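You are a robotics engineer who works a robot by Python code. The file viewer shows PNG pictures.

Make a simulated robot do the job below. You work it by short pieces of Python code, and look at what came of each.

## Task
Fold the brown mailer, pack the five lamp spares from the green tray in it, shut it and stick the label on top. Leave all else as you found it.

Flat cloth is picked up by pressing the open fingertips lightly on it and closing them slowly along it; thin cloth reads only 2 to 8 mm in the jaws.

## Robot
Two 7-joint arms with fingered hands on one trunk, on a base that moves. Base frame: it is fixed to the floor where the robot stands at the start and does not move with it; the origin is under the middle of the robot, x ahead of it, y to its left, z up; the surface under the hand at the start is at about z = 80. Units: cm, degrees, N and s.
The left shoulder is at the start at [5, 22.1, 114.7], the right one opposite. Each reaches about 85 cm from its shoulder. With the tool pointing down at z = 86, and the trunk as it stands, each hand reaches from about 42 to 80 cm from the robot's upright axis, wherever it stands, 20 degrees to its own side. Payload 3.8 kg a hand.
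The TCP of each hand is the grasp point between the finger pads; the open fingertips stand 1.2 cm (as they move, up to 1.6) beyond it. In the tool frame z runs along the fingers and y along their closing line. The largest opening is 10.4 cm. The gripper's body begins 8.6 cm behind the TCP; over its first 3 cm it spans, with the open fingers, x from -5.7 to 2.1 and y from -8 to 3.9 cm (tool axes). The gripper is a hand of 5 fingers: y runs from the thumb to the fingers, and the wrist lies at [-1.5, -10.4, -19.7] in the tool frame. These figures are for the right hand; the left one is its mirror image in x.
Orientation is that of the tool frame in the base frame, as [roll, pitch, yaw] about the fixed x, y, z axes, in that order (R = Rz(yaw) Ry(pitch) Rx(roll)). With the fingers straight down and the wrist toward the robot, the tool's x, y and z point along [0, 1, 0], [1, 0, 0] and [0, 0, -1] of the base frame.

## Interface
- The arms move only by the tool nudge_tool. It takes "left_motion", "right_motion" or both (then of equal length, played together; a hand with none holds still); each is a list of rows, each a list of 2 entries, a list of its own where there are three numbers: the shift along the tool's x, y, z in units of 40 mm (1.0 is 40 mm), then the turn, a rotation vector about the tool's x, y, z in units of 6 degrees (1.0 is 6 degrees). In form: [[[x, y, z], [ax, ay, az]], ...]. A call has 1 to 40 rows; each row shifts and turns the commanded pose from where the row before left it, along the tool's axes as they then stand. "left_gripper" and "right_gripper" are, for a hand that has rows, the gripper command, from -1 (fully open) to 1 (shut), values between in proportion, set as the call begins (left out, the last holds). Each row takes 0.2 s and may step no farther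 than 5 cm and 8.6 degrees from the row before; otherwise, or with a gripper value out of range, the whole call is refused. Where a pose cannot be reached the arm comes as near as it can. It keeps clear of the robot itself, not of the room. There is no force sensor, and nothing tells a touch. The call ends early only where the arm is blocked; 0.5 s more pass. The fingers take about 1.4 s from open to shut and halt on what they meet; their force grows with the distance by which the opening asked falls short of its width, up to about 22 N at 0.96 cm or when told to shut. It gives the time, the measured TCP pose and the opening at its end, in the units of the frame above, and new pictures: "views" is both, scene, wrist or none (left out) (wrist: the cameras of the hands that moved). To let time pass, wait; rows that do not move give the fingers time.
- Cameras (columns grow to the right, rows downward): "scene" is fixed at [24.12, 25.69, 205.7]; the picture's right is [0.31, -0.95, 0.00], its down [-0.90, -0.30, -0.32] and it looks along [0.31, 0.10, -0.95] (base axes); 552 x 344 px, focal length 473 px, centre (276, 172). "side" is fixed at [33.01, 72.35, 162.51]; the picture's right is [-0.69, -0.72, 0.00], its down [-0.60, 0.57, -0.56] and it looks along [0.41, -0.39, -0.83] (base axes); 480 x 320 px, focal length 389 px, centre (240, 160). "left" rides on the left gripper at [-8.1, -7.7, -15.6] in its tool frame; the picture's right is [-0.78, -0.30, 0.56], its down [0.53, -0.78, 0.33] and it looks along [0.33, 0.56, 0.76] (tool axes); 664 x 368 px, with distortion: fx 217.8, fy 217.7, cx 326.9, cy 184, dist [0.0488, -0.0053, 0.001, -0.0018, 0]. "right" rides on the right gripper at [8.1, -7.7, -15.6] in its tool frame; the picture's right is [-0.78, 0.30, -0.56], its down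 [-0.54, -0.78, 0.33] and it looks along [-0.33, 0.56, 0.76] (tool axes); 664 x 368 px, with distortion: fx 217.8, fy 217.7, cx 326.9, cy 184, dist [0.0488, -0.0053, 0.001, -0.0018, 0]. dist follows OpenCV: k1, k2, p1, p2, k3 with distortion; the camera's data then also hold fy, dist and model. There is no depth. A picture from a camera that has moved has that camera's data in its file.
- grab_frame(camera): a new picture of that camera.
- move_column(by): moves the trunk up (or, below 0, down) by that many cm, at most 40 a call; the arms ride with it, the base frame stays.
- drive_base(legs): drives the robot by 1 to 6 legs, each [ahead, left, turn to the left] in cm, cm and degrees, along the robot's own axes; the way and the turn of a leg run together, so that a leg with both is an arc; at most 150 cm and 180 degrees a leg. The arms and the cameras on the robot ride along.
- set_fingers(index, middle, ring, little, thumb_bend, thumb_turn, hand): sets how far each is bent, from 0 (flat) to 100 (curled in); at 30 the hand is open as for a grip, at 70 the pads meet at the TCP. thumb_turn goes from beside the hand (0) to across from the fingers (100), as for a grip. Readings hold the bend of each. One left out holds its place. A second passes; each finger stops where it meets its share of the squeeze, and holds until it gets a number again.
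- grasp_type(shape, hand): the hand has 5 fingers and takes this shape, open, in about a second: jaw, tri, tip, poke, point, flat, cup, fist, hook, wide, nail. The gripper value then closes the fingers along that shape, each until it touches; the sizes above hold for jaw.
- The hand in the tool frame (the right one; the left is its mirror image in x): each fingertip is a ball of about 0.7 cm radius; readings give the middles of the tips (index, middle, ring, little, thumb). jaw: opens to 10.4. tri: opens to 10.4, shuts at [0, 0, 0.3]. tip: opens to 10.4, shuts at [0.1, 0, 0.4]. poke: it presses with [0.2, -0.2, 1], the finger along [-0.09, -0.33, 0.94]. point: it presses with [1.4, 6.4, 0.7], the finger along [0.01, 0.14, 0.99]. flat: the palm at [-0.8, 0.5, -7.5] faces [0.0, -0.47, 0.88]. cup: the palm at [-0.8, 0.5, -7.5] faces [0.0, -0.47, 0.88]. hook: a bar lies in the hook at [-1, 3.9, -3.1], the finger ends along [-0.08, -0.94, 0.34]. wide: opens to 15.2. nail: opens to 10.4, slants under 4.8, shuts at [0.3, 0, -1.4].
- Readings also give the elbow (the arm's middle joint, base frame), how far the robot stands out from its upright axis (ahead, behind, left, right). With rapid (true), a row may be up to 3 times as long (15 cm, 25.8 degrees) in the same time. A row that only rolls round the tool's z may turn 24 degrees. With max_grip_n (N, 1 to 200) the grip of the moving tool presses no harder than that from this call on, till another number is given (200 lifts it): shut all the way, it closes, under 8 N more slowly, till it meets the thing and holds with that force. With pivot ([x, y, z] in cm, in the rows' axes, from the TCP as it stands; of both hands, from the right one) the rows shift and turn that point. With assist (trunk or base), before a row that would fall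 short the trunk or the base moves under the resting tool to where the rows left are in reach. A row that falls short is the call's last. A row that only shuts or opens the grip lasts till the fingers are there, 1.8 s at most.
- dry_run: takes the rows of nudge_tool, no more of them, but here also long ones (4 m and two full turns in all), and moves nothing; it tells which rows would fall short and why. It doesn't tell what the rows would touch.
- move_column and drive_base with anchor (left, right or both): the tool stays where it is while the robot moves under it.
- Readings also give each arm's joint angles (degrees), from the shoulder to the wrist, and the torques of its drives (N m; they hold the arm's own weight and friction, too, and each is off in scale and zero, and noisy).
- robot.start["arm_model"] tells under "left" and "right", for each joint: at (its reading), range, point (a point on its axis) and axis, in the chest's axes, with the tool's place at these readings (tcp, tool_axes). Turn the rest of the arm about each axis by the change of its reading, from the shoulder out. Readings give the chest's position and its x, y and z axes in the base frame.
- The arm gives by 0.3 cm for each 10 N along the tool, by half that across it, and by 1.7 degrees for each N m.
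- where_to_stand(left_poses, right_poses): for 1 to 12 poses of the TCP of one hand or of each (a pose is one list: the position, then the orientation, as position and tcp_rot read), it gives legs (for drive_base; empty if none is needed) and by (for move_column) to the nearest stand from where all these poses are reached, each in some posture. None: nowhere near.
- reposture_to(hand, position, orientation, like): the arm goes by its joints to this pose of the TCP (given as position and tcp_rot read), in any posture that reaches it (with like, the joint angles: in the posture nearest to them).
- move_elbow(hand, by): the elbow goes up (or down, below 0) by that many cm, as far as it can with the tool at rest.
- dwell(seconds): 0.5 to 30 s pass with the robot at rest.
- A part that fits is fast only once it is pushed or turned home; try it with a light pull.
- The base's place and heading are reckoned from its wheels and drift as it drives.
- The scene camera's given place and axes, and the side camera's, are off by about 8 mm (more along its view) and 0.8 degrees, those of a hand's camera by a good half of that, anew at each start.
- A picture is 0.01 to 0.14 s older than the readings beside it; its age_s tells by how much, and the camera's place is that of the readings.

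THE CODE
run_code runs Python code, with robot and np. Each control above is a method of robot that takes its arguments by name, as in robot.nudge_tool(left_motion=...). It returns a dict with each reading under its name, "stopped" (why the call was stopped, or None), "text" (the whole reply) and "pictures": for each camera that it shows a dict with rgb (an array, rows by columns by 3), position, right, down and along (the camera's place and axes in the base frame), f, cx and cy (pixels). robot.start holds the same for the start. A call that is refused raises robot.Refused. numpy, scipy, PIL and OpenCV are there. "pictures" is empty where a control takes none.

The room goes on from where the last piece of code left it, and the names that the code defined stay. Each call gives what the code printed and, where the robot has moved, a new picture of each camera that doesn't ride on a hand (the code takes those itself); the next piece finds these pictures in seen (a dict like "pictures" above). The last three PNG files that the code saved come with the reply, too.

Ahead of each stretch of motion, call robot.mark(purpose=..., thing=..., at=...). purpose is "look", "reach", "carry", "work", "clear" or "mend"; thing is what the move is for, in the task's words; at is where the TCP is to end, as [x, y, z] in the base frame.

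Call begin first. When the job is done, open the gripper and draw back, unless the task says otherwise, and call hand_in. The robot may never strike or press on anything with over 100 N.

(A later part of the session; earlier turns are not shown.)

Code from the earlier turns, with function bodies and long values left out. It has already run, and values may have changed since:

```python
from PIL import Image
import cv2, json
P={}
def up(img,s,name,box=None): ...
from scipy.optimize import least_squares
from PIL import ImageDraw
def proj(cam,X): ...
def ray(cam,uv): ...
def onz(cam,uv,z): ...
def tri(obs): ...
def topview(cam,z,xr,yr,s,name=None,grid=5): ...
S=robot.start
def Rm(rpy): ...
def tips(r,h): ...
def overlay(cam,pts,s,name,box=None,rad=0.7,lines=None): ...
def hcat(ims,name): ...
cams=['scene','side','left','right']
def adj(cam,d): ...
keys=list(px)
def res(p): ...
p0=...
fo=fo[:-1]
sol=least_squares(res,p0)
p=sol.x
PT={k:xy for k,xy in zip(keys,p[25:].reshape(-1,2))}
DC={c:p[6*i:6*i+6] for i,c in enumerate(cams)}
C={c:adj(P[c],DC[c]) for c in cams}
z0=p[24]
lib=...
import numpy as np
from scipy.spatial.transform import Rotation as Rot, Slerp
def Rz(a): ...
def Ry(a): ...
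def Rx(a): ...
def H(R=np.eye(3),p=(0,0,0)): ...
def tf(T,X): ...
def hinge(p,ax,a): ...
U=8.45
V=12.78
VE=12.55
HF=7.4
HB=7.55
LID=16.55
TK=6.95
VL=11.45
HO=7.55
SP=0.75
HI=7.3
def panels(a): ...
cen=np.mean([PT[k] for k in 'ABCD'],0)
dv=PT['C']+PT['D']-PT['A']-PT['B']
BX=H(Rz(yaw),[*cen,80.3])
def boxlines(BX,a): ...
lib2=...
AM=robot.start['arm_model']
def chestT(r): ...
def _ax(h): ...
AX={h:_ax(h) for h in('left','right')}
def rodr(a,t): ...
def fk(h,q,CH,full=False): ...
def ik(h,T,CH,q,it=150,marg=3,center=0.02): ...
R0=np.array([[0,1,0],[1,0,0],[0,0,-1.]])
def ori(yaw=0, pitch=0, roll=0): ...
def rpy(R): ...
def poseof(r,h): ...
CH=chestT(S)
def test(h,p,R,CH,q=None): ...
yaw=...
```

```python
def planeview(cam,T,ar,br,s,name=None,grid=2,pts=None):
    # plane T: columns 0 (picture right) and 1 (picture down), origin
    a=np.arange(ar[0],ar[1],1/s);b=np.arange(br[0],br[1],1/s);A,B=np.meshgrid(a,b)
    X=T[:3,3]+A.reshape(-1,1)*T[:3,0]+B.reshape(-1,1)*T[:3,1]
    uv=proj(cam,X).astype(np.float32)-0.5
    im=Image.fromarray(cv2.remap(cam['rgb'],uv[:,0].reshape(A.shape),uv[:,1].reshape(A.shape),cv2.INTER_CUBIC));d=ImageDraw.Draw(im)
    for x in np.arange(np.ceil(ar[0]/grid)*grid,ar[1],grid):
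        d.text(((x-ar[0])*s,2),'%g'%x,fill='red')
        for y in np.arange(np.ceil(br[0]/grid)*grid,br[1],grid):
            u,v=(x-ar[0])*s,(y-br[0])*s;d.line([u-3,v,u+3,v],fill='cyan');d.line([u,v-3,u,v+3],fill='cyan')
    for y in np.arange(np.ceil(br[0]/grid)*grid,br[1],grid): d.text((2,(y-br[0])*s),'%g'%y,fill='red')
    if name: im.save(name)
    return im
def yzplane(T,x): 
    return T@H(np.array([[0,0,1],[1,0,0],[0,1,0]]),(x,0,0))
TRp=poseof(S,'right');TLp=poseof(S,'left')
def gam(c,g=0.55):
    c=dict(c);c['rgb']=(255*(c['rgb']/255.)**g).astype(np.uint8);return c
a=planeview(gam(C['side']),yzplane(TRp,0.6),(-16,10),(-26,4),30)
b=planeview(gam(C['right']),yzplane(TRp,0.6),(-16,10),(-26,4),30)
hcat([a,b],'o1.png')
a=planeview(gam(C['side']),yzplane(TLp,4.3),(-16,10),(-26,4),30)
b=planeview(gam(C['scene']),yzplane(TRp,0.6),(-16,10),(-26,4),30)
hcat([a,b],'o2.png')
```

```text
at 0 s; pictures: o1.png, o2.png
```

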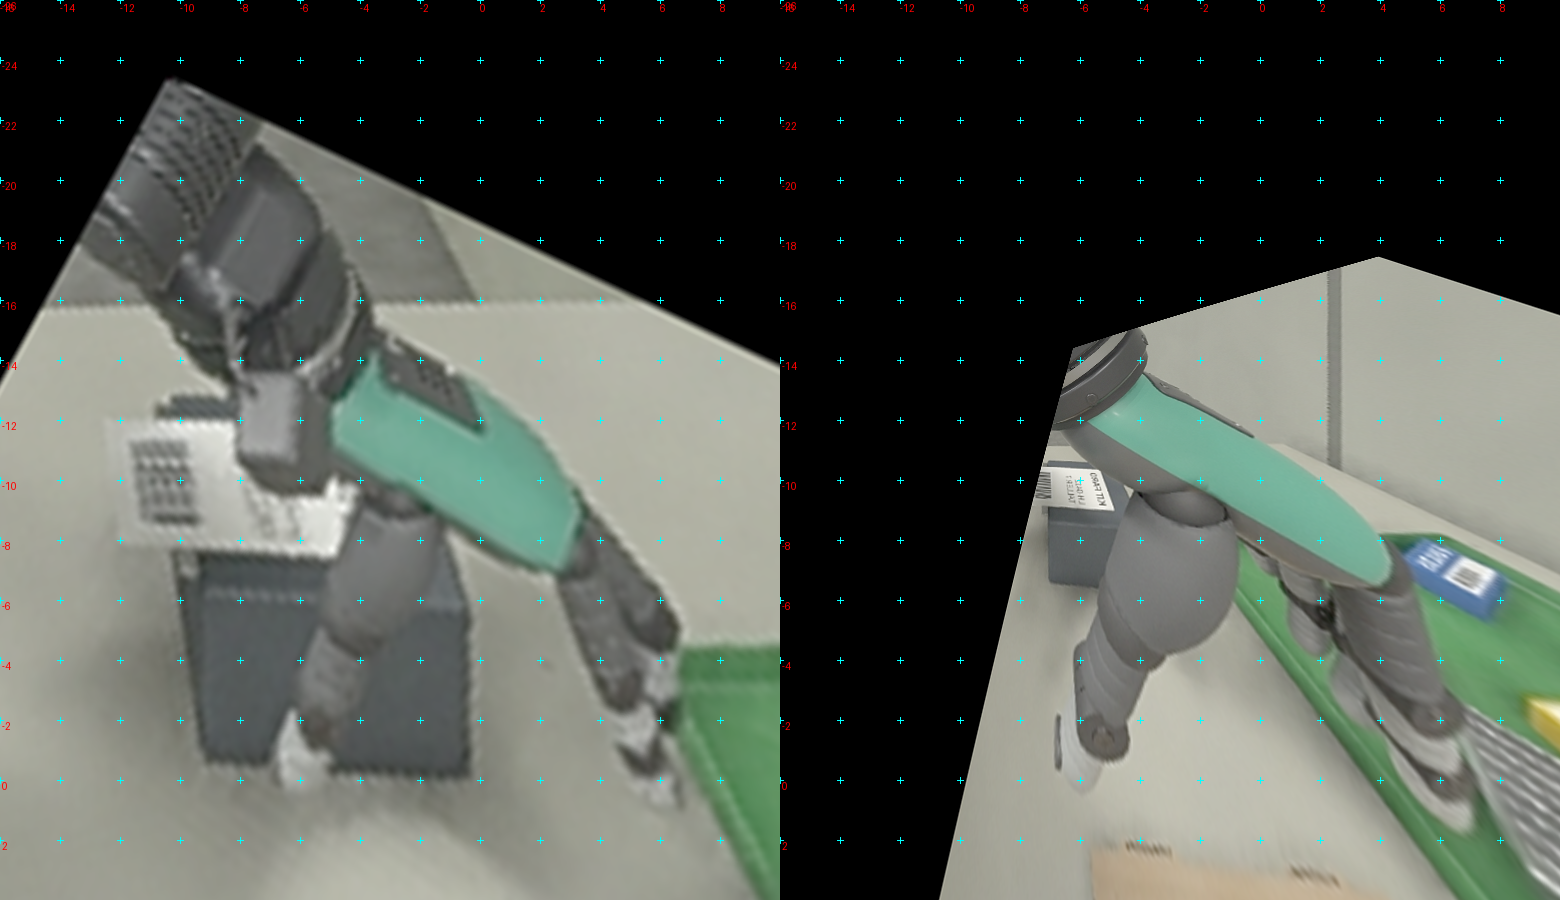

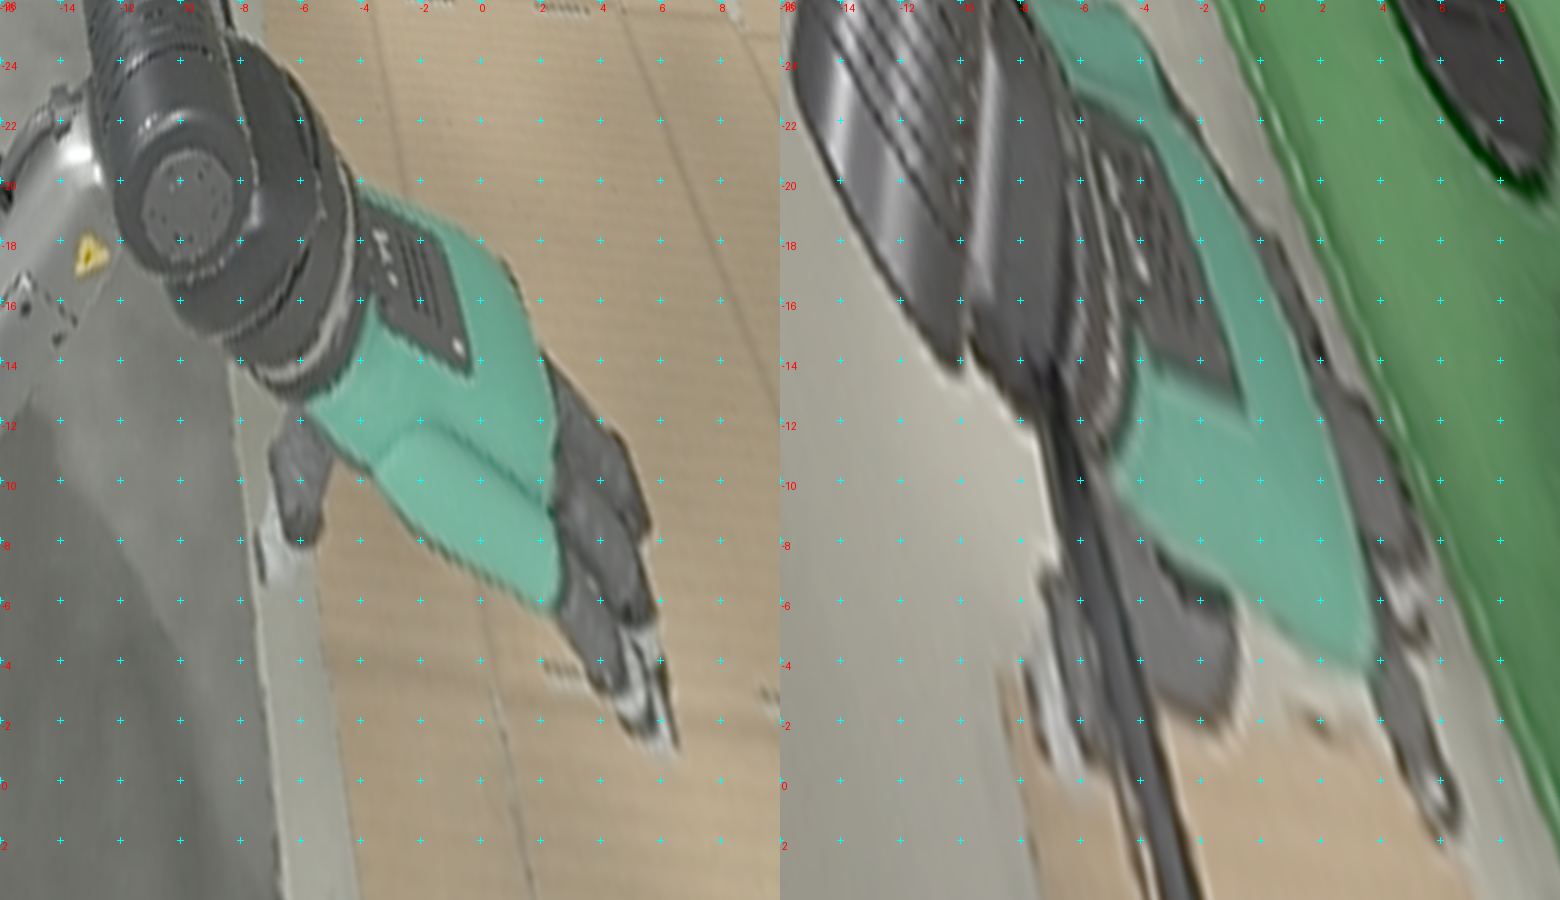

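```python
sc,sd,lc,rc=C['scene'],C['side'],C['left'],C['right']
for uv in [(505/3,718/3),(520/3,680/3),(1402/3,992/3)]: print('leg',[np.round(onz(sc,uv,z),1) for z in(0,10,70)])
print('card bottom R',tri([(sc,(888/3,396/3)),(sd,(727/3.5,568/3.5)),(lc,(624/2,243/2))]))
print('card top R',tri([(sc,(951/3,109/3)),(sd,(540/3.5,177/3.5))]))
print('card bottom L',tri([(sc,(486/3,270/3)),(sd,(198/3.5,959/3.5))]))
a=overlay(gam(sc),[],10,None,(490,225,552,320));b=overlay(gam(sd),[],10,None,(385,30,470,95));
hcat([a,b],'o1.png'); overlay(gam(rc),[],9,'o2.png',(345,255,470,368))
print('base',[np.round(onz(sd,uv,25),1) for uv in [(1335/3.5,1100/3.5),(1400/3.5,960/3.5),(1500/3.5,880/3.5),(1600/3.5,863/3.5)]])
poses=[('right',(44.5,12,81.5),ori(4,30)),('right',(44.5,12,81.5),ori(25,30)),('right',(44.5,12,82.5),ori(4,12)),('right',(56,13,85),ori(4,10)),('left',(59,33,81.4),ori(-86,-3)),
('right',(92.5,7,82),ori(4,0)),('right',(84,1,82),ori(70,15)),('right',(63,-11,82.5),ori(94,12)),('left',(59,47,82.5),ori(-86,12)),('right',(62,6,83),ori(94,0))]
for dx in(0,6,12,18):
    CH2=H(Rz(4),(dx,14,0))@CH
    print('stand',dx)
    for h,p_,R in poses:
        q,e,el=test(h,p_,R,CH2);print(' ',h,p_,q,e,el)
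print(robot.where_to_stand(right_poses=[[101,-13,83,*rpy(ori(0,10))]])['text'])
print(robot.where_to_stand(right_poses=[[92,7,82,*rpy(ori(0,0))]],left_poses=[[59,33,81.4,*rpy(ori(-86,0))]])['text'])
```

```text
leg [array([46.4, 86. ,  0. ]), array([45.3, 83.1, 10. ]), array([38.8, 65.7, 70. ])]
leg [array([52.4, 86.1,  0. ]), array([51. , 83.2, 10. ]), array([42.7, 65.7, 70. ])]
leg [array([ 50. , -45.9,   0. ]), array([ 48.8, -42.4,  10. ]), array([ 41.2, -21.4,  70. ])]
card bottom R (array([78.19343712, 39.70913467, 80.53201533]), [array([-0.7,  0.2]), array([-0.2, -0.7]), array([ 0.6, -0.1])])
card top R (array([ 93.05536576,  39.55889611, 106.71071266]), [array([0. , 0.5]), array([-0.4, -0.3])])
card bottom L (array([78.35395813, 81.4182039 , 81.51707976]), [array([0. , 0.4]), array([-0.5, -0.3])])
base [array([21.9, 16.3, 25. ]), array([25.1,  0.1, 25. ]), array([ 22.5, -14.8,  25. ]), array([ 16.1, -24.1,  25. ])]
stand 0
  right (44.5, 12, 81.5) [ 46.  41. -84. 127. -26. -84.  88.] 0.0 [ 23. -24.  96.]
  right (44.5, 12, 81.5) [ 38.  53. -73. 129. -22. -53.  77.] 0.0 [ 19. -29.  98.]
  right (44.5, 12, 82.5) [ 52.  40. -76. 127.   4. -87.  79.] 0.0 [ 25. -23.  98.]
  right (56, 13, 85) [ 61.  32. -68. 106.  17. -79.  68.] 0.0 [ 29. -19. 100.]
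  left (59, 33, 81.4) [ 61.  17. -30.  53.  67. -90. -76.] 0.0 [ 27.  45. 100.]
  right (92.5, 7, 82) [  82.    6. -102.   19.   79.  -30.   29.] 17.2 [ 34.  -6. 106.]
  right (84, 1, 82) [ 76.  12. -43.  17.  94. -59. -84.] 11.9 [ 34. -10. 106.]
  right (63, -11, 82.5) [  76.   27.  -45.   19.   99.  -93. -105.] 0.8 [ 33. -17. 106.]
  left (59, 47, 82.5) [  81.   20.  -21.    5.   72.  -96. -112.] 0.8 [ 30.  47. 109.]
  right (62, 6, 83) [ 73.  22. -57.  48.  93. -79. -75.] 0.0 [ 33. -15. 104.]
stand 6
  right (44.5, 12, 81.5) [ 44.  41. -91. 133. -32. -92.  90.] 0.0 [ 28. -24.  95.]
  right (44.5, 12, 81.5) [ 35.  56. -80. 137. -31. -60.  81.] 0.0 [ 23. -30.  98.]
  right (44.5, 12, 82.5) [ 49.  40. -81. 136.  -2. -95.  83.] 0.0 [ 30. -23.  97.]
  right (56, 13, 85) [ 58.  35. -71. 118.  14. -85.  73.] 0.0 [ 34. -21.  99.]
  left (59, 33, 81.4) [ 48.  25. -27.  76.  69. -92. -67.] 0.0 [28. 49. 96.]
  right (92.5, 7, 82) [ 83.   4. -94.  19.  71. -35.  28.] 10.1 [ 41.  -5. 107.]
  right (84, 1, 82) [ 81.   9. -43.   5.  98. -64. -91.] 6.6 [ 41.  -8. 108.]
  right (63, -11, 82.5) [ 61.  45. -47.  55. 110. -87. -92.] 0.0 [ 33. -26. 103.]
  left (59, 47, 82.5) [  52.   32.  -12.   54.   81. -101.  -91.] 0.0 [28. 52. 98.]
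  right (62, 6, 83) [ 65.  35. -58.  74.  94. -75. -63.] 0.0 [ 36. -21. 102.]
stand 12
  right (44.5, 12, 81.5) [  41.   39. -100.  138.  -40. -101.   91.] 0.0 [ 33. -23.  94.]
  right (44.5, 12, 81.5) [ 24.  55. -82. 141. -44. -65.  82.] 0.8 [ 26. -30.  96.]
  right (44.5, 12, 82.5) [  39.   37.  -82.  141.  -14. -103.   81.] 0.6 [ 33. -22.  93.]
  right (56, 13, 85) [ 55.  37. -74. 128.  10. -92.  78.] 0.0 [ 38. -22.  98.]
  left (59, 33, 81.4) [ 37.  31. -23.  94.  70. -93. -61.] 0.0 [29. 51. 93.]
  right (92.5, 7, 82) [ 83.   2. -81.  17.  62. -42.  24.] 4.0 [ 47.  -4. 108.]
  right (84, 1, 82) [ 76.  16. -45.  19. 100. -66. -84.] 1.6 [ 46. -12. 106.]
  right (63, -11, 82.5) [ 50.  58. -46.  77. 116. -80. -87.] 0.0 [ 33. -30. 103.]
  left (59, 47, 82.5) [  35.   37.   -5.   75.   86. -102.  -84.] 0.0 [28. 54. 95.]
  right (62, 6, 83) [ 60.  44. -58.  92.  93. -71. -55.] 0.0 [ 39. -25. 102.]
stand 18
  right (44.5, 12, 81.5) [  41.   35. -111.  139.  -48. -111.   92.] 0.0 [ 39. -21.  93.]
  right (44.5, 12, 81.5) [ 20.  53. -94. 141. -61. -73.  85.] 2.0 [ 30. -29.  95.]
  right (44.5, 12, 82.5) [  17.   29.  -80.  141.  -38. -106.   69.] 2.2 [ 30. -19.  88.]
  right (56, 13, 85) [  53.   37.  -79.  137.    4. -100.   82.] 0.0 [ 44. -22.  97.]
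  left (59, 33, 81.4) [ 25.  35. -18. 109.  71. -93. -57.] 0.0 [30. 53. 92.]
  right (92.5, 7, 82) [ 76.  10. -61.  39.  40. -54.  30.] 0.0 [ 52.  -8. 105.]
  right (84, 1, 82) [ 64.  32. -49.  52. 103. -62. -69.] 0.0 [ 48. -20. 102.]
  right (63, -11, 82.5) [ 41.  71. -45.  93. 123. -71. -86.] 0.0 [ 34. -34. 106.]
  left (59, 47, 82.5) [  20.   39.    4.   90.   89. -102.  -81.] 0.0 [28. 55. 93.]
  right (62, 6, 83) [ 56.  53. -59. 107.  92. -66. -48.] 0.0 [ 42. -28. 102.]
legs: [[30.0, 0.0, 0.0]]
by: -10.0
legs: [[30.0, 7.5, 0.0]]
by: -10.0
at 0 s; pictures: scene, side, o1.png, o2.png
```

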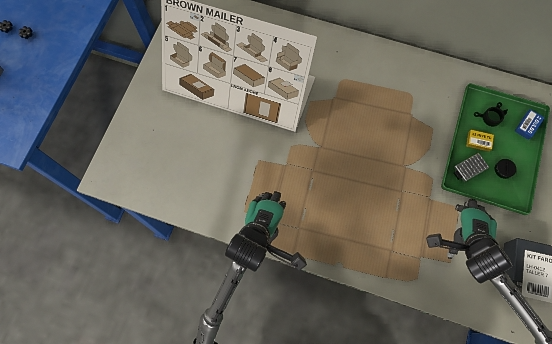

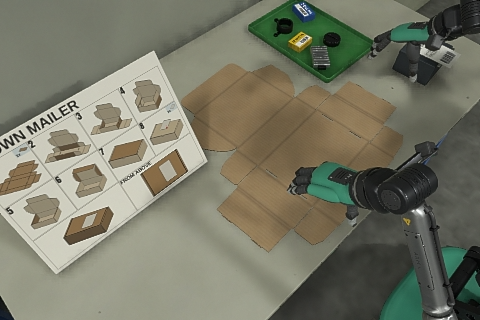

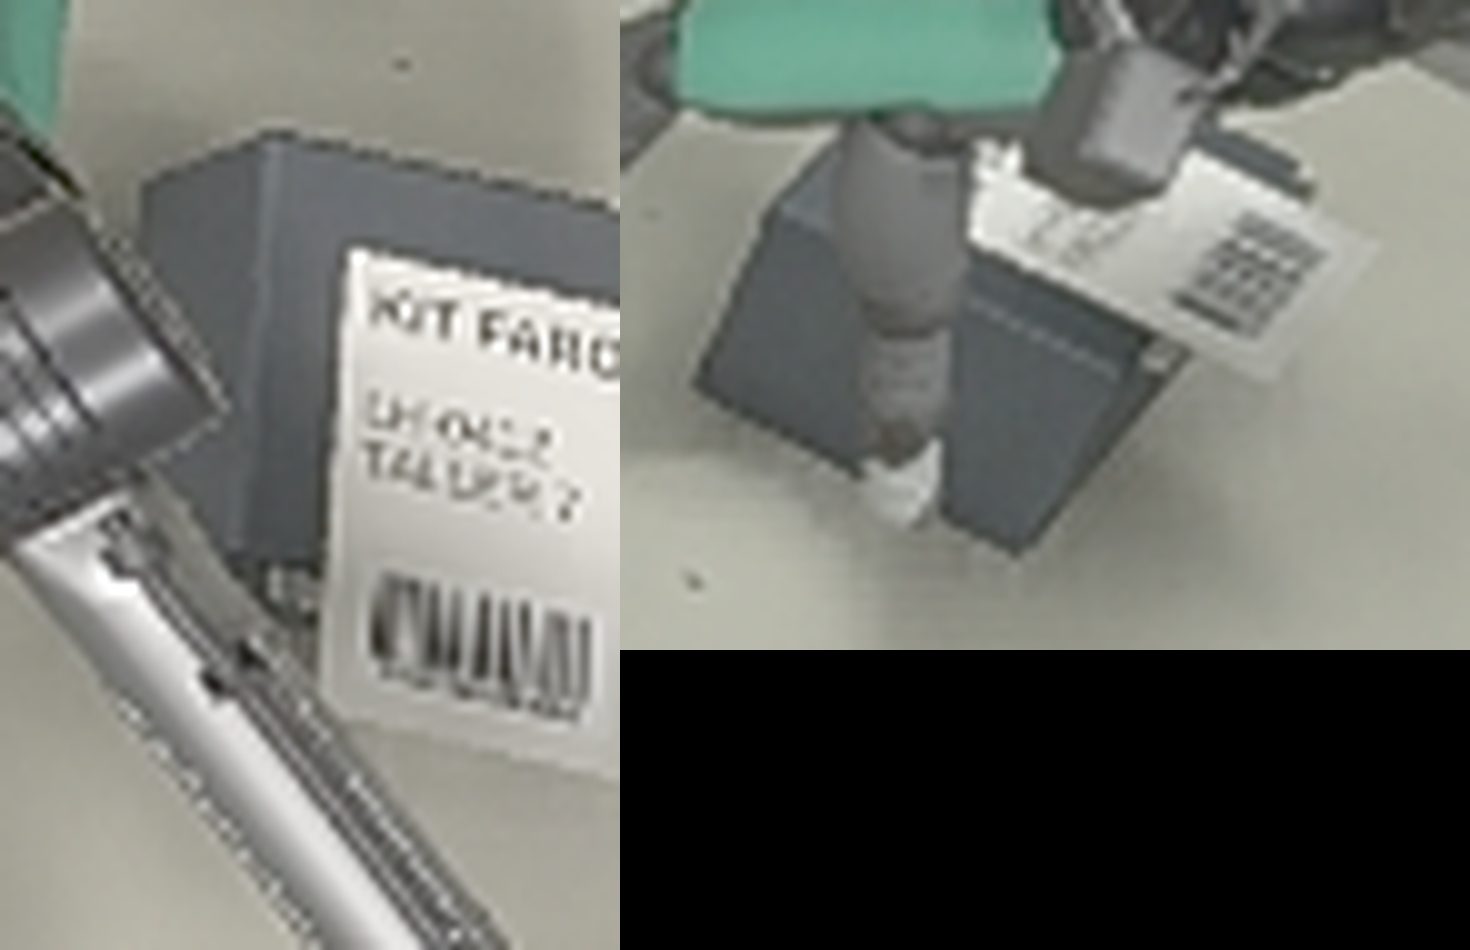

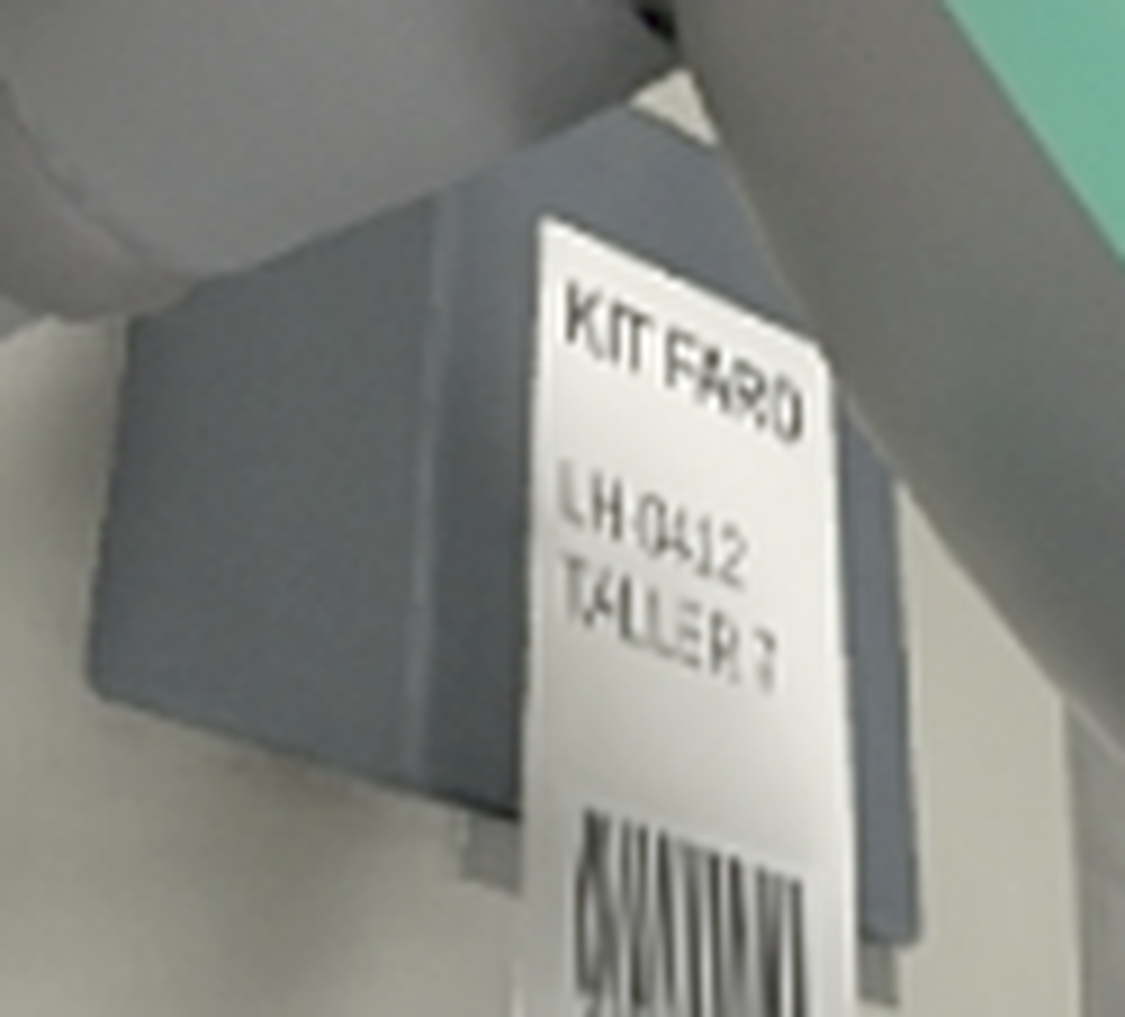

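```python
def pr(n,o):
    X,e=tri(o);print(n,np.round(X,1),[list(map(float,x)) for x in e]);return X
pr('label far-left',[(sc,(525,250)),(rc,(405.2,278.9))])
pr('label near-left',[(sc,(522,296.2)),(sd,(450.5,68))])
pr('disp bottom far-left',[(sc,(504.2,244)),(sd,(392.7,68.5))])
pr('disp top far-left',[(sc,(517.2,238)),(sd,(400,51))])
pr('disp bottom near-left',[(sd,(425,85.5)),(rc,(355,331.7))])
pr('disp top near-left',[(sc,(513.5,280.5)),(sd,(435.5,67)),(rc,(345+412/9,255+778/9))])
pr('peel edge left',[(sc,(517.3,285.5)),(sd,(439,67)),(rc,(345+462/9,255+878/9))])
for z in(88,89,90,91):print(z,np.round(onz(sd,(461.5,54),z),1),np.round(onz(rc,(436.7,293.9),z),1))
pr('tray near-left top',[(sc,(1328/3,558/3)),(sd,(1150/3.5,280/3.5)),(rc,(600/2,315/2))])
pr('tray far-left top',[(sc,(1405/3,253/3)),(sd,(869/3.5,92/3.5)),(rc,(703/2,128/2))])
```

```text
label far-left [ 62.4 -25.2  87.7] [[-0.0, -0.2], [-0.1, 0.4]]
label near-left [ 51.  -26.2  87.9] [[0.0, -0.4], [0.3, 0.2]]
disp bottom far-left [ 64.6 -22.8  80.8] [[0.1, -0.5], [0.3, 0.3]]
disp top far-left [ 65.  -23.2  87.1] [[-0.1, 0.0], [-0.0, -0.0]]
disp bottom near-left [ 54.3 -23.9  80.5] [[0.1, -0.0], [-0.1, -0.3]]
disp top near-left [ 54.2 -23.8  87.6] [[0.1, -0.6], [-0.1, 0.3], [0.3, 1.1]]
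peel edge left [ 53.4 -24.9  87.4] [[0.3, -0.9], [0.7, 0.2], [-0.8, 0.0]]
88 [ 51.8 -33.6  88. ] [ 63.  -32.3  88. ]
89 [ 51.6 -32.1  89. ] [ 62.5 -30.8  89. ]
90 [ 51.3 -30.7  90. ] [ 62.  -29.3  90. ]
91 [ 51.1 -29.3  91. ] [ 61.5 -27.8  91. ]
tray near-left top [74.6 -3.8 81.8] [[0.1, 1.0], [-0.4, 0.3], [1.0, -1.3]]
tray far-left top [108.1  -4.4  82. ] [[0.0, 0.2], [-0.1, -0.2], [-0.1, -0.0]]
at 0 s; pictures: none, as the robot has not moved
```

```python
lib3=r'''
ZT=80.2
cmd={h:poseof(S,h) for h in('left','right')}
last=dict(S)
def interp(A,B,t):
    rv=Rot.from_matrix(A[:3,:3].T@B[:3,:3]).as_rotvec()
    return H(A[:3,:3]@Rot.from_rotvec(rv*t).as_matrix(),A[:3,3]*(1-t)+B[:3,3]*t)
def ang(A,B): return np.degrees(np.linalg.norm(Rot.from_matrix(A[:3,:3].T@B[:3,:3]).as_rotvec()))
def chaikin(W,n=2,cut=3.0):
    for _ in range(n):
        N=[W[0]]
        for i in range(1,len(W)-1):
            d0=np.linalg.norm(W[i][:3,3]-W[i-1][:3,3]);d1=np.linalg.norm(W[i][:3,3]-W[i+1][:3,3])
            N+=[interp(W[i],W[i-1],min(.3,cut/max(d0,1e-6))),interp(W[i],W[i+1],min(.3,cut/max(d1,1e-6)))]
        W=N+[W[-1]];cut/=2
    return W
def path(W,step=3.0,astep=6.5,n=None,cut=3.0,ease=True):
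    # W[0] is the start; gives the poses after it
    if cut: W=chaikin(W,2,cut)
    c=np.r_[0,np.cumsum([max(np.linalg.norm(b[:3,3]-a[:3,3])/step,ang(a,b)/astep,1e-6) for a,b in zip(W[:-1],W[1:])])]
    if n is None: n=max(1,int(np.ceil(c[-1]))+(2 if ease and c[-1]>1.5 else 0))
    w=np.ones(n)
    if ease and n>=5: w[0]=.45;w[1]=.85;w[-1]=.3;w[-2]=.65
    s=np.cumsum(w)/w.sum()*c[-1];out=[]
    for x in s:
        i=min(np.searchsorted(c,x-1e-9)-1,len(W)-2);i=max(i,0)
        out.append(interp(W[i],W[i+1],min(1,(x-c[i])/(c[i+1]-c[i]))))
    return out
def rows(A,L):
    o=[]
    for B in L:
        o.append([list(map(float,A[:3,:3].T@(B[:3,3]-A[:3,3])/4)),list(map(float,np.degrees(Rot.from_matrix(A[:3,:3].T@B[:3,:3]).as_rotvec())/6))]);A=B
    return o
def pad(L,Rr):
    if L and Rr:
        n=max(len(L),len(Rr));L=L+[L[-1]]*(n-len(L));Rr=Rr+[Rr[-1]]*(n-len(Rr))
    return L,Rr
def dry(left=None,right=None):
    left,right=pad(left,right);k={}
    if left:k['left_motion']=rows(cmd['left'],left)
    if right:k['right_motion']=rows(cmd['right'],right)
    return robot.dry_run(**k)['text']
KN=('time_s','left_','right_','trunk travel','robot x','stands out','chest ')
def report(r,hs=('left','right')):
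    global last
    last=r
    ex=[l for l in r['text'].split('\n') if not l.startswith(KN)]
    if ex or r['stopped']:print('>>',r['stopped'],ex)
    for h in hs:
        M=poseof(r,h);d=M[:3,3]-cmd[h][:3,3]
        print(h,r[h+'_position'],r[h+'_tcp_rot'],'off',np.round(d,2),round(ang(M,cmd[h]),1),'gap',r[h+'_finger_gap'],'q',np.round(r[h+'_joint angles']).astype(int).tolist())
    return r
def go(left=None,right=None,lg=None,rg=None,**kw):
    left,right=pad(left,right);k=dict(kw)
    if left:k['left_motion']=rows(cmd['left'],left)
    if right:k['right_motion']=rows(cmd['right'],right)
    if lg is not None:k['left_gripper']=lg
    if rg is not None:k['right_gripper']=rg
    r=robot.nudge_tool(**k)
    if left:cmd['left']=left[-1].copy()
    if right:cmd['right']=right[-1].copy()
    return report(r)
def snap(*cs):
    global C
    C=dict(C)
    for c in (cs or cams): C[c]=adj(robot.grab_frame(camera=c)['pictures'][c],DC[c])
    return C
def gap2g(g): return float(np.clip(1-2*g/10.4,-1,1))
def at(R,pt,X): return H(R,np.array(X,float)-R@np.array(pt,float))
def seg(a,b,r0,r1,n): return [[*(np.array(a)*(1-t)+np.array(b)*t),r0*(1-t)+r1*t] for t in np.linspace(0,1,n)]
def handspheres(h,ft):
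    ft=np.array(ft,float).copy();m=1 if h=='right' else -1;ft[:,0]*=m;sp=[];nm=[]
    def add(n,l): sp.extend(l);nm.extend([n]*len(l))
    for x,dz in((0.7,0),(-1.5,-.3),(-4.2,.6)): add('palm',seg((x,-4.3,-12+dz*.5),(x,2.2,-8.1+dz),1.7,1.45,5))
    add('flange',[[-1.5,-6.3,-14.3,3.3],[-1.5,-8,-16.5,3.8]]);add('wrist',[[-1.5,-10.4,-19.7,5.6]])
    add('cam',[[8.4,-8.2,-16.4,2.2]]+seg((2,-7.6,-15.6),(7,-8,-16),1,1,3))
    for i,(x,y,z,l1,l2) in enumerate([(1.0,2.7,-7.8,4.8,4.1),(-1.2,2.7,-7.8,5,4.7),(-3.0,2.5,-7.4,5,4.7),(-4.8,2,-7.4,4.45,3.7)]):
        a=np.array([x,y,z]);t=ft[i];d=np.linalg.norm(t-a);l2e=min(l2,max(d-l1,0.62*l2+0.38*(d-l1))+0.0) if d<l1+l2 else d-l1
        l2e=max(l2e,min(l2,d-l1+0.25*(l1+l2-d)+.6))
        c=np.clip((l1*l1+d*d-l2e*l2e)/(2*l1*d),-1,1);e=(t-a)/d;nn=np.array([0,e[2],-e[1]]);nn/=np.linalg.norm(nn)
        pip=a+l1*(c*e+np.sqrt(1-c*c)*nn);n=['index','middle','ring','little'][i]
        add(n,seg(a,pip,1.05,.95,4)+seg(pip,t,.9,.7,5)[1:-1]);add(n+'_tip',[[*t,.7]])
    b=np.array([0,-2.6,-9.]);t=ft[4];d=np.linalg.norm(t-b);e=(t-b)/d;nn=np.array([0,-e[2],e[1]]);bow=np.sqrt(max(0,10.1**2-d*d))*.36
    j1=b+e*d*.47+nn*bow;j2=b+e*d*.8+nn*bow*.7
    add('thumb',seg(b+.3*(j1-b),j1,1.9,1.25,3)+seg(j1,j2,1.1,.9,3)[1:]+[[*(j2+t)/2,.8]]);add('thumb_tip',[[*t,.7]])
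    sp=np.array(sp);sp[:,0]*=m
    return sp,np.array(nm)
def worldspheres(h,T,ft,q=None,CH=None):
    sp,nm=handspheres(h,ft);sp=np.c_[tf(T,sp[:,:3]),sp[:,3]]
    if q is not None:
        Ps=fk(h,q,CH,True)[1];ex=np.array(seg(Ps[3],Ps[5],5,3.2,9)[:-1]);sp=np.vstack([sp,ex]);nm=np.r_[nm,['elbow']*2,['forearm']*6]
    return sp,nm
def polydist(X,poly):
    n=np.cross(poly[1]-poly[0],poly[2]-poly[0]);n/=np.linalg.norm(n);h=(X-poly[0])@n;ins=np.ones(len(X),bool);dm=np.full(len(X),1e9)
    for a,b in zip(poly,np.roll(poly,-1,0)):
        e=b-a;t=np.clip((X-a)@e/(e@e),0,1);dm=np.minimum(dm,np.linalg.norm(X-a-t[:,None]*e,axis=1));ins&=np.cross(e,X-a)@n>=0
    return np.where(ins,np.abs(h),dm)
def boxdist(X,lo,hi): return np.linalg.norm(np.maximum(np.maximum(np.array(lo)-X,X-np.array(hi)),0),axis=1)
ENV={'table':((41,-60,70),(117,80,ZT)),'disp':((50.5,-35.5,80),(65.3,-22.8,88)),'tray':((74.4,-28,80),(109,-3.7,82)),'items':((79,-27,80),(106,-6,84))}
CARD=np.array([[78.2,39.6,80.3],[78.3,81.4,80.3],[93.1,81.4,106.8],[93.1,39.5,106.8]])
def clear(sp,nm,BX=None,a=None,other=None,lim=1.0,skip=()):
    out={}
    def put(k,d):
        d=d-sp[:,3]
        for n in set(nm[d<lim]):
            if (k,n) not in skip and k not in skip: out[(k,str(n))]=float(d[nm==n].min())
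    for k,(lo,hi) in ENV.items():put(k,boxdist(sp[:,:3],lo,hi))
    put('card',polydist(sp[:,:3],CARD))
    if a is not None:
        for k,(T,p) in panels(a).items():put(k,polydist(sp[:,:3],tf(BX,p))-.08)
    if other is not None:
        D=np.linalg.norm(sp[:,None,:3]-other[0][None,:,:3],axis=2)-other[0][None,:,3];put('other',D.min(1)-1.0)
    return out
def check(left=None,right=None,a=None,ft={},lim=1.0,skip=(),CHx=None,q0=None,verbose=False):
    left,right=pad(left,right);n=len(left or right);CHx=chestT(last) if CHx is None else CHx
    Ls={'left':left or [cmd['left']]*n,'right':right or [cmd['right']]*n};q={h:np.array((q0 or {}).get(h,last[h+'_joint angles'])) for h in Ls};worst={};eik={h:0 for h in Ls};qr={h:[] for h in Ls}
    for i in range(n):
        W={}
        for h in Ls:
            q[h],e=ik(h,Ls[h][i],CHx,q[h],it=60);eik[h]=max(eik[h],e);qr[h].append(q[h])
            f=ft.get(h,last[h+'_fingertips']);f=f(i) if callable(f) else f
            W[h]=worldspheres(h,Ls[h][i],f,q[h],CHx)
        ai=a(i) if callable(a) else a
        for h,o in(('left','right'),('right','left')):
            for k,d in clear(*W[h],BX,ai,W[o] if h=='left' else None,lim,skip).items():
                if d<worst.get((h,)+k,(1e9,))[0]:worst[(h,)+k]=(round(d,2),i)
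    print('rows',n,'ik err',{h:round(e,1) for h,e in eik.items()},'end q',{h:np.round(v).astype(int).tolist() for h,v in q.items()})
    print('  '+'; '.join('%s %s/%s %.2f@%d'%(k[0][0],k[1],k[2],*v) for k,v in sorted(worst.items(),key=lambda x:x[1])))
    return q
def bp(u,v,w=0): return tf(BX,[u,v,w])
def byaw(): return np.degrees(np.arctan2(BX[1,0],BX[0,0]))
'''
exec(lib3)
for yaw in(-45,-60,-75,-86):
    for u,v in((2,6),(3,8)):
        T=at(ori(yaw,-3),(1.07,5.9,0.46),bp(u,v,0.75));print(yaw,u,v,np.round(T[:3,3],1),test('left',T[:3,3],T[:3,:3],CH))
for v in(-4,-8):
  for pitch in(15,30):
    T=at(ori(4,pitch),(0,-2.7,-.5),bp(-16.6,v,0.8));print(v,pitch,np.round(T[:3,3],1),test('right',T[:3,3],T[:3,:3],CH))
```

```text
-45 2 6 [57.7 27.7 81.8] (array([ 39.,  33., -13.,  83.,  57., -80., -37.]), np.float64(0.0), array([20., 37., 95.]))
-45 3 8 [58.5 29.8 81.8] (array([ 41.,  33., -12.,  78.,  58., -80., -41.]), np.float64(0.0), array([21., 38., 95.]))
-60 2 6 [58.7 28.9 81.8] (array([ 46.,  32., -15.,  70.,  64., -85., -56.]), np.float64(0.0), array([23., 37., 97.]))
-60 3 8 [59.6 30.9 81.8] (array([ 49.,  32., -15.,  65.,  64., -85., -60.]), np.float64(0.0), array([24., 37., 98.]))
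-75 2 6 [60.  29.7 81.8] (array([ 57.,  29., -19.,  53.,  67., -91., -76.]), np.float64(0.0), array([ 26.,  35., 100.]))
-75 3 8 [60.9 31.8 81.8] (array([ 61.,  29., -19.,  45.,  67., -91., -81.]), np.float64(0.0), array([ 27.,  35., 101.]))
-86 2 6 [61.1 30.1 81.8] (array([ 68.,  25., -24.,  35.,  67., -94., -92.]), np.float64(0.0), array([ 30.,  33., 103.]))
-86 3 8 [62.  32.2 81.8] (array([  80.,   21.,  -27.,   11.,   66.,  -90., -104.]), np.float64(0.0), array([ 32.,  31., 109.]))
-4 15 [47.5 13.2 81.3] (array([ 60.,   5., -84.,  96.,   1., -87.,  82.]), np.float64(0.0), array([ 28., -22.,  97.]))
-4 30 [47.3 13.2 82. ] (array([ 57.,   6., -90.,  98., -18., -88.,  88.]), np.float64(0.0), array([ 27., -23.,  95.]))
-8 15 [47.8  9.2 81.3] (array([ 59.,  13., -83., 103.,   1., -86.,  80.]), np.float64(0.0), array([ 28., -26.,  96.]))
-8 30 [47.6  9.2 82. ] (array([ 56.,  14., -89., 105., -19., -86.,  87.]), np.float64(0.0), array([ 26., -26.,  95.]))
at 0 s; pictures: none, as the robot has not moved
```

```python
BX=H(Rz(yaw:=4.22),[*cen,80.3])
Rh=ori(-60,-3);pm=(1.1,5.9,0.4)
Lp=path([cmd['left'],at(Rh,pm,bp(2.6,6.3,5)),at(Rh,pm,bp(3,6,1.2))],step=3)+[at(Rh,pm,bp(3,6,w)) for w in(0.85,0.6,0.45)]
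Rs=ori(4.2,15)
Rp=path([cmd['right'],at(Rs,(0,-2.7,-.5),bp(-17.2,-7,8)),at(Rs,(0,-2.7,-.5),bp(-17.2,-7,2.6))],n=len(Lp))
check(Lp,Rp,a={});print(dry(Lp,Rp))
robot.mark(purpose='reach',thing='brown mailer (hold the base, front wall edge)',at=list(Rp[-1][:3,3]))
r=robot.grasp_type(shape='nail',hand='right');print(r['right_fingertips'],r['right_bend'])
r=go(Lp,Rp,rg=gap2g(4.0))
print(r['right_fingertips'],r['right_bend'],r['left_fingertips']);print(np.round(tips(r,'left'),2));print(np.round(tips(r,'right'),2))
snap()
overlay(gam(C['right'],.7),tips(r,'right'),2.4,'o1.png',lines=boxlines(BX,{}))
overlay(gam(C['right'],.6),[],9,'o2.png',(260,140,420,290))
overlay(gam(C['left'],.7),[],2.4,'o3.png')
```

```text
rows 16 ik err {'left': np.float64(0.0), 'right': np.float64(0.0)} end q {'left': [50, 34, -21, 66, 68, -82, -57], 'right': [64, 12, -86, 104, 5, -89, 83]}
  l base/middle_tip -0.39@15; l base/index_tip -0.23@15; l table/middle_tip -0.21@15; l table/index_tip -0.05@15; l base/ring_tip 0.12@15; l table/ring_tip 0.30@15; l Ol/thumb_tip 0.48@15; r table/thumb_tip 0.53@15; l table/thumb_tip 0.66@15; l base/middle 0.72@15; l base/index 0.74@15; l table/middle 0.90@15; l table/index 0.92@15
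every row is in reach
left fingertips at the last pose, as now bent (base frame): [[62.1, 23.8, 80.9], [63.6, 24.6, 80.8], [65.1, 25.3, 81.2], [66.3, 26.2, 83.1], [56.7, 34.2, 81.6]]
right fingertips at the last pose, as now bent (base frame): [[52.7, 11.2, 84.3], [53.0, 9.5, 84.2], [53.0, 7.8, 84.6], [52.4, 6.3, 86.4], [41.5, 9.8, 81.4]]
[[0.07, 5.78, 0.32], [-0.96, -0.42, -4.18], [-2.58, -0.9, -4.92], [-3.75, -0.91, -5.53], [-0.02, -5.93, 0.16]] [31.0, 90.0, 92.0, 92.0, 30.0, 97.0]
>> None ["left joints allow a turn about the tool's z of: [40.0, -190.0]", "right joints allow a turn about the tool's z of: [50.0, -240.0]"]
left [59.67, 29.18, 81.65] [-177.4, -0.1, 30.3] off [-0.02  0.25  0.19] 0.5 gap 10.32 q [48, 30, -14, 66, 63, -85, -58]
right [47.1, 10.11, 83.0] [165.2, -0.1, 93.9] off [-0.02 -0.04 -0.12] 0.4 gap 4.13 q [61, 12, -83, 104, 3, -89, 81]
[[0.09, 2.74, -1.35], [-0.91, -0.47, -4.72], [-2.57, -0.72, -5.63], [-3.57, -0.87, -6.24], [0.08, -2.83, -1.48]] [65.0, 93.0, 95.0, 96.0, 42.0, 100.0] [[-0.57, 5.83, 0.3], [1.07, 5.9, 0.46], [2.73, 6.04, -0.06], [4.32, 5.73, -1.91], [-0.05, -5.9, 0.21]]
[[62.11 23.88 81.08]
 [63.56 24.65 80.92]
 [65.07 25.35 81.44]
 [66.33 26.34 83.31]
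 [56.65 34.25 81.71]]
[[49.39 10.35 85.01]
 [45.51  9.08 87.44]
 [45.15  7.39 88.25]
 [44.91  6.37 88.8 ]
 [43.99  9.98 83.71]]
at 5 s; pictures: scene, side, o1.png, o2.png, o3.png
```

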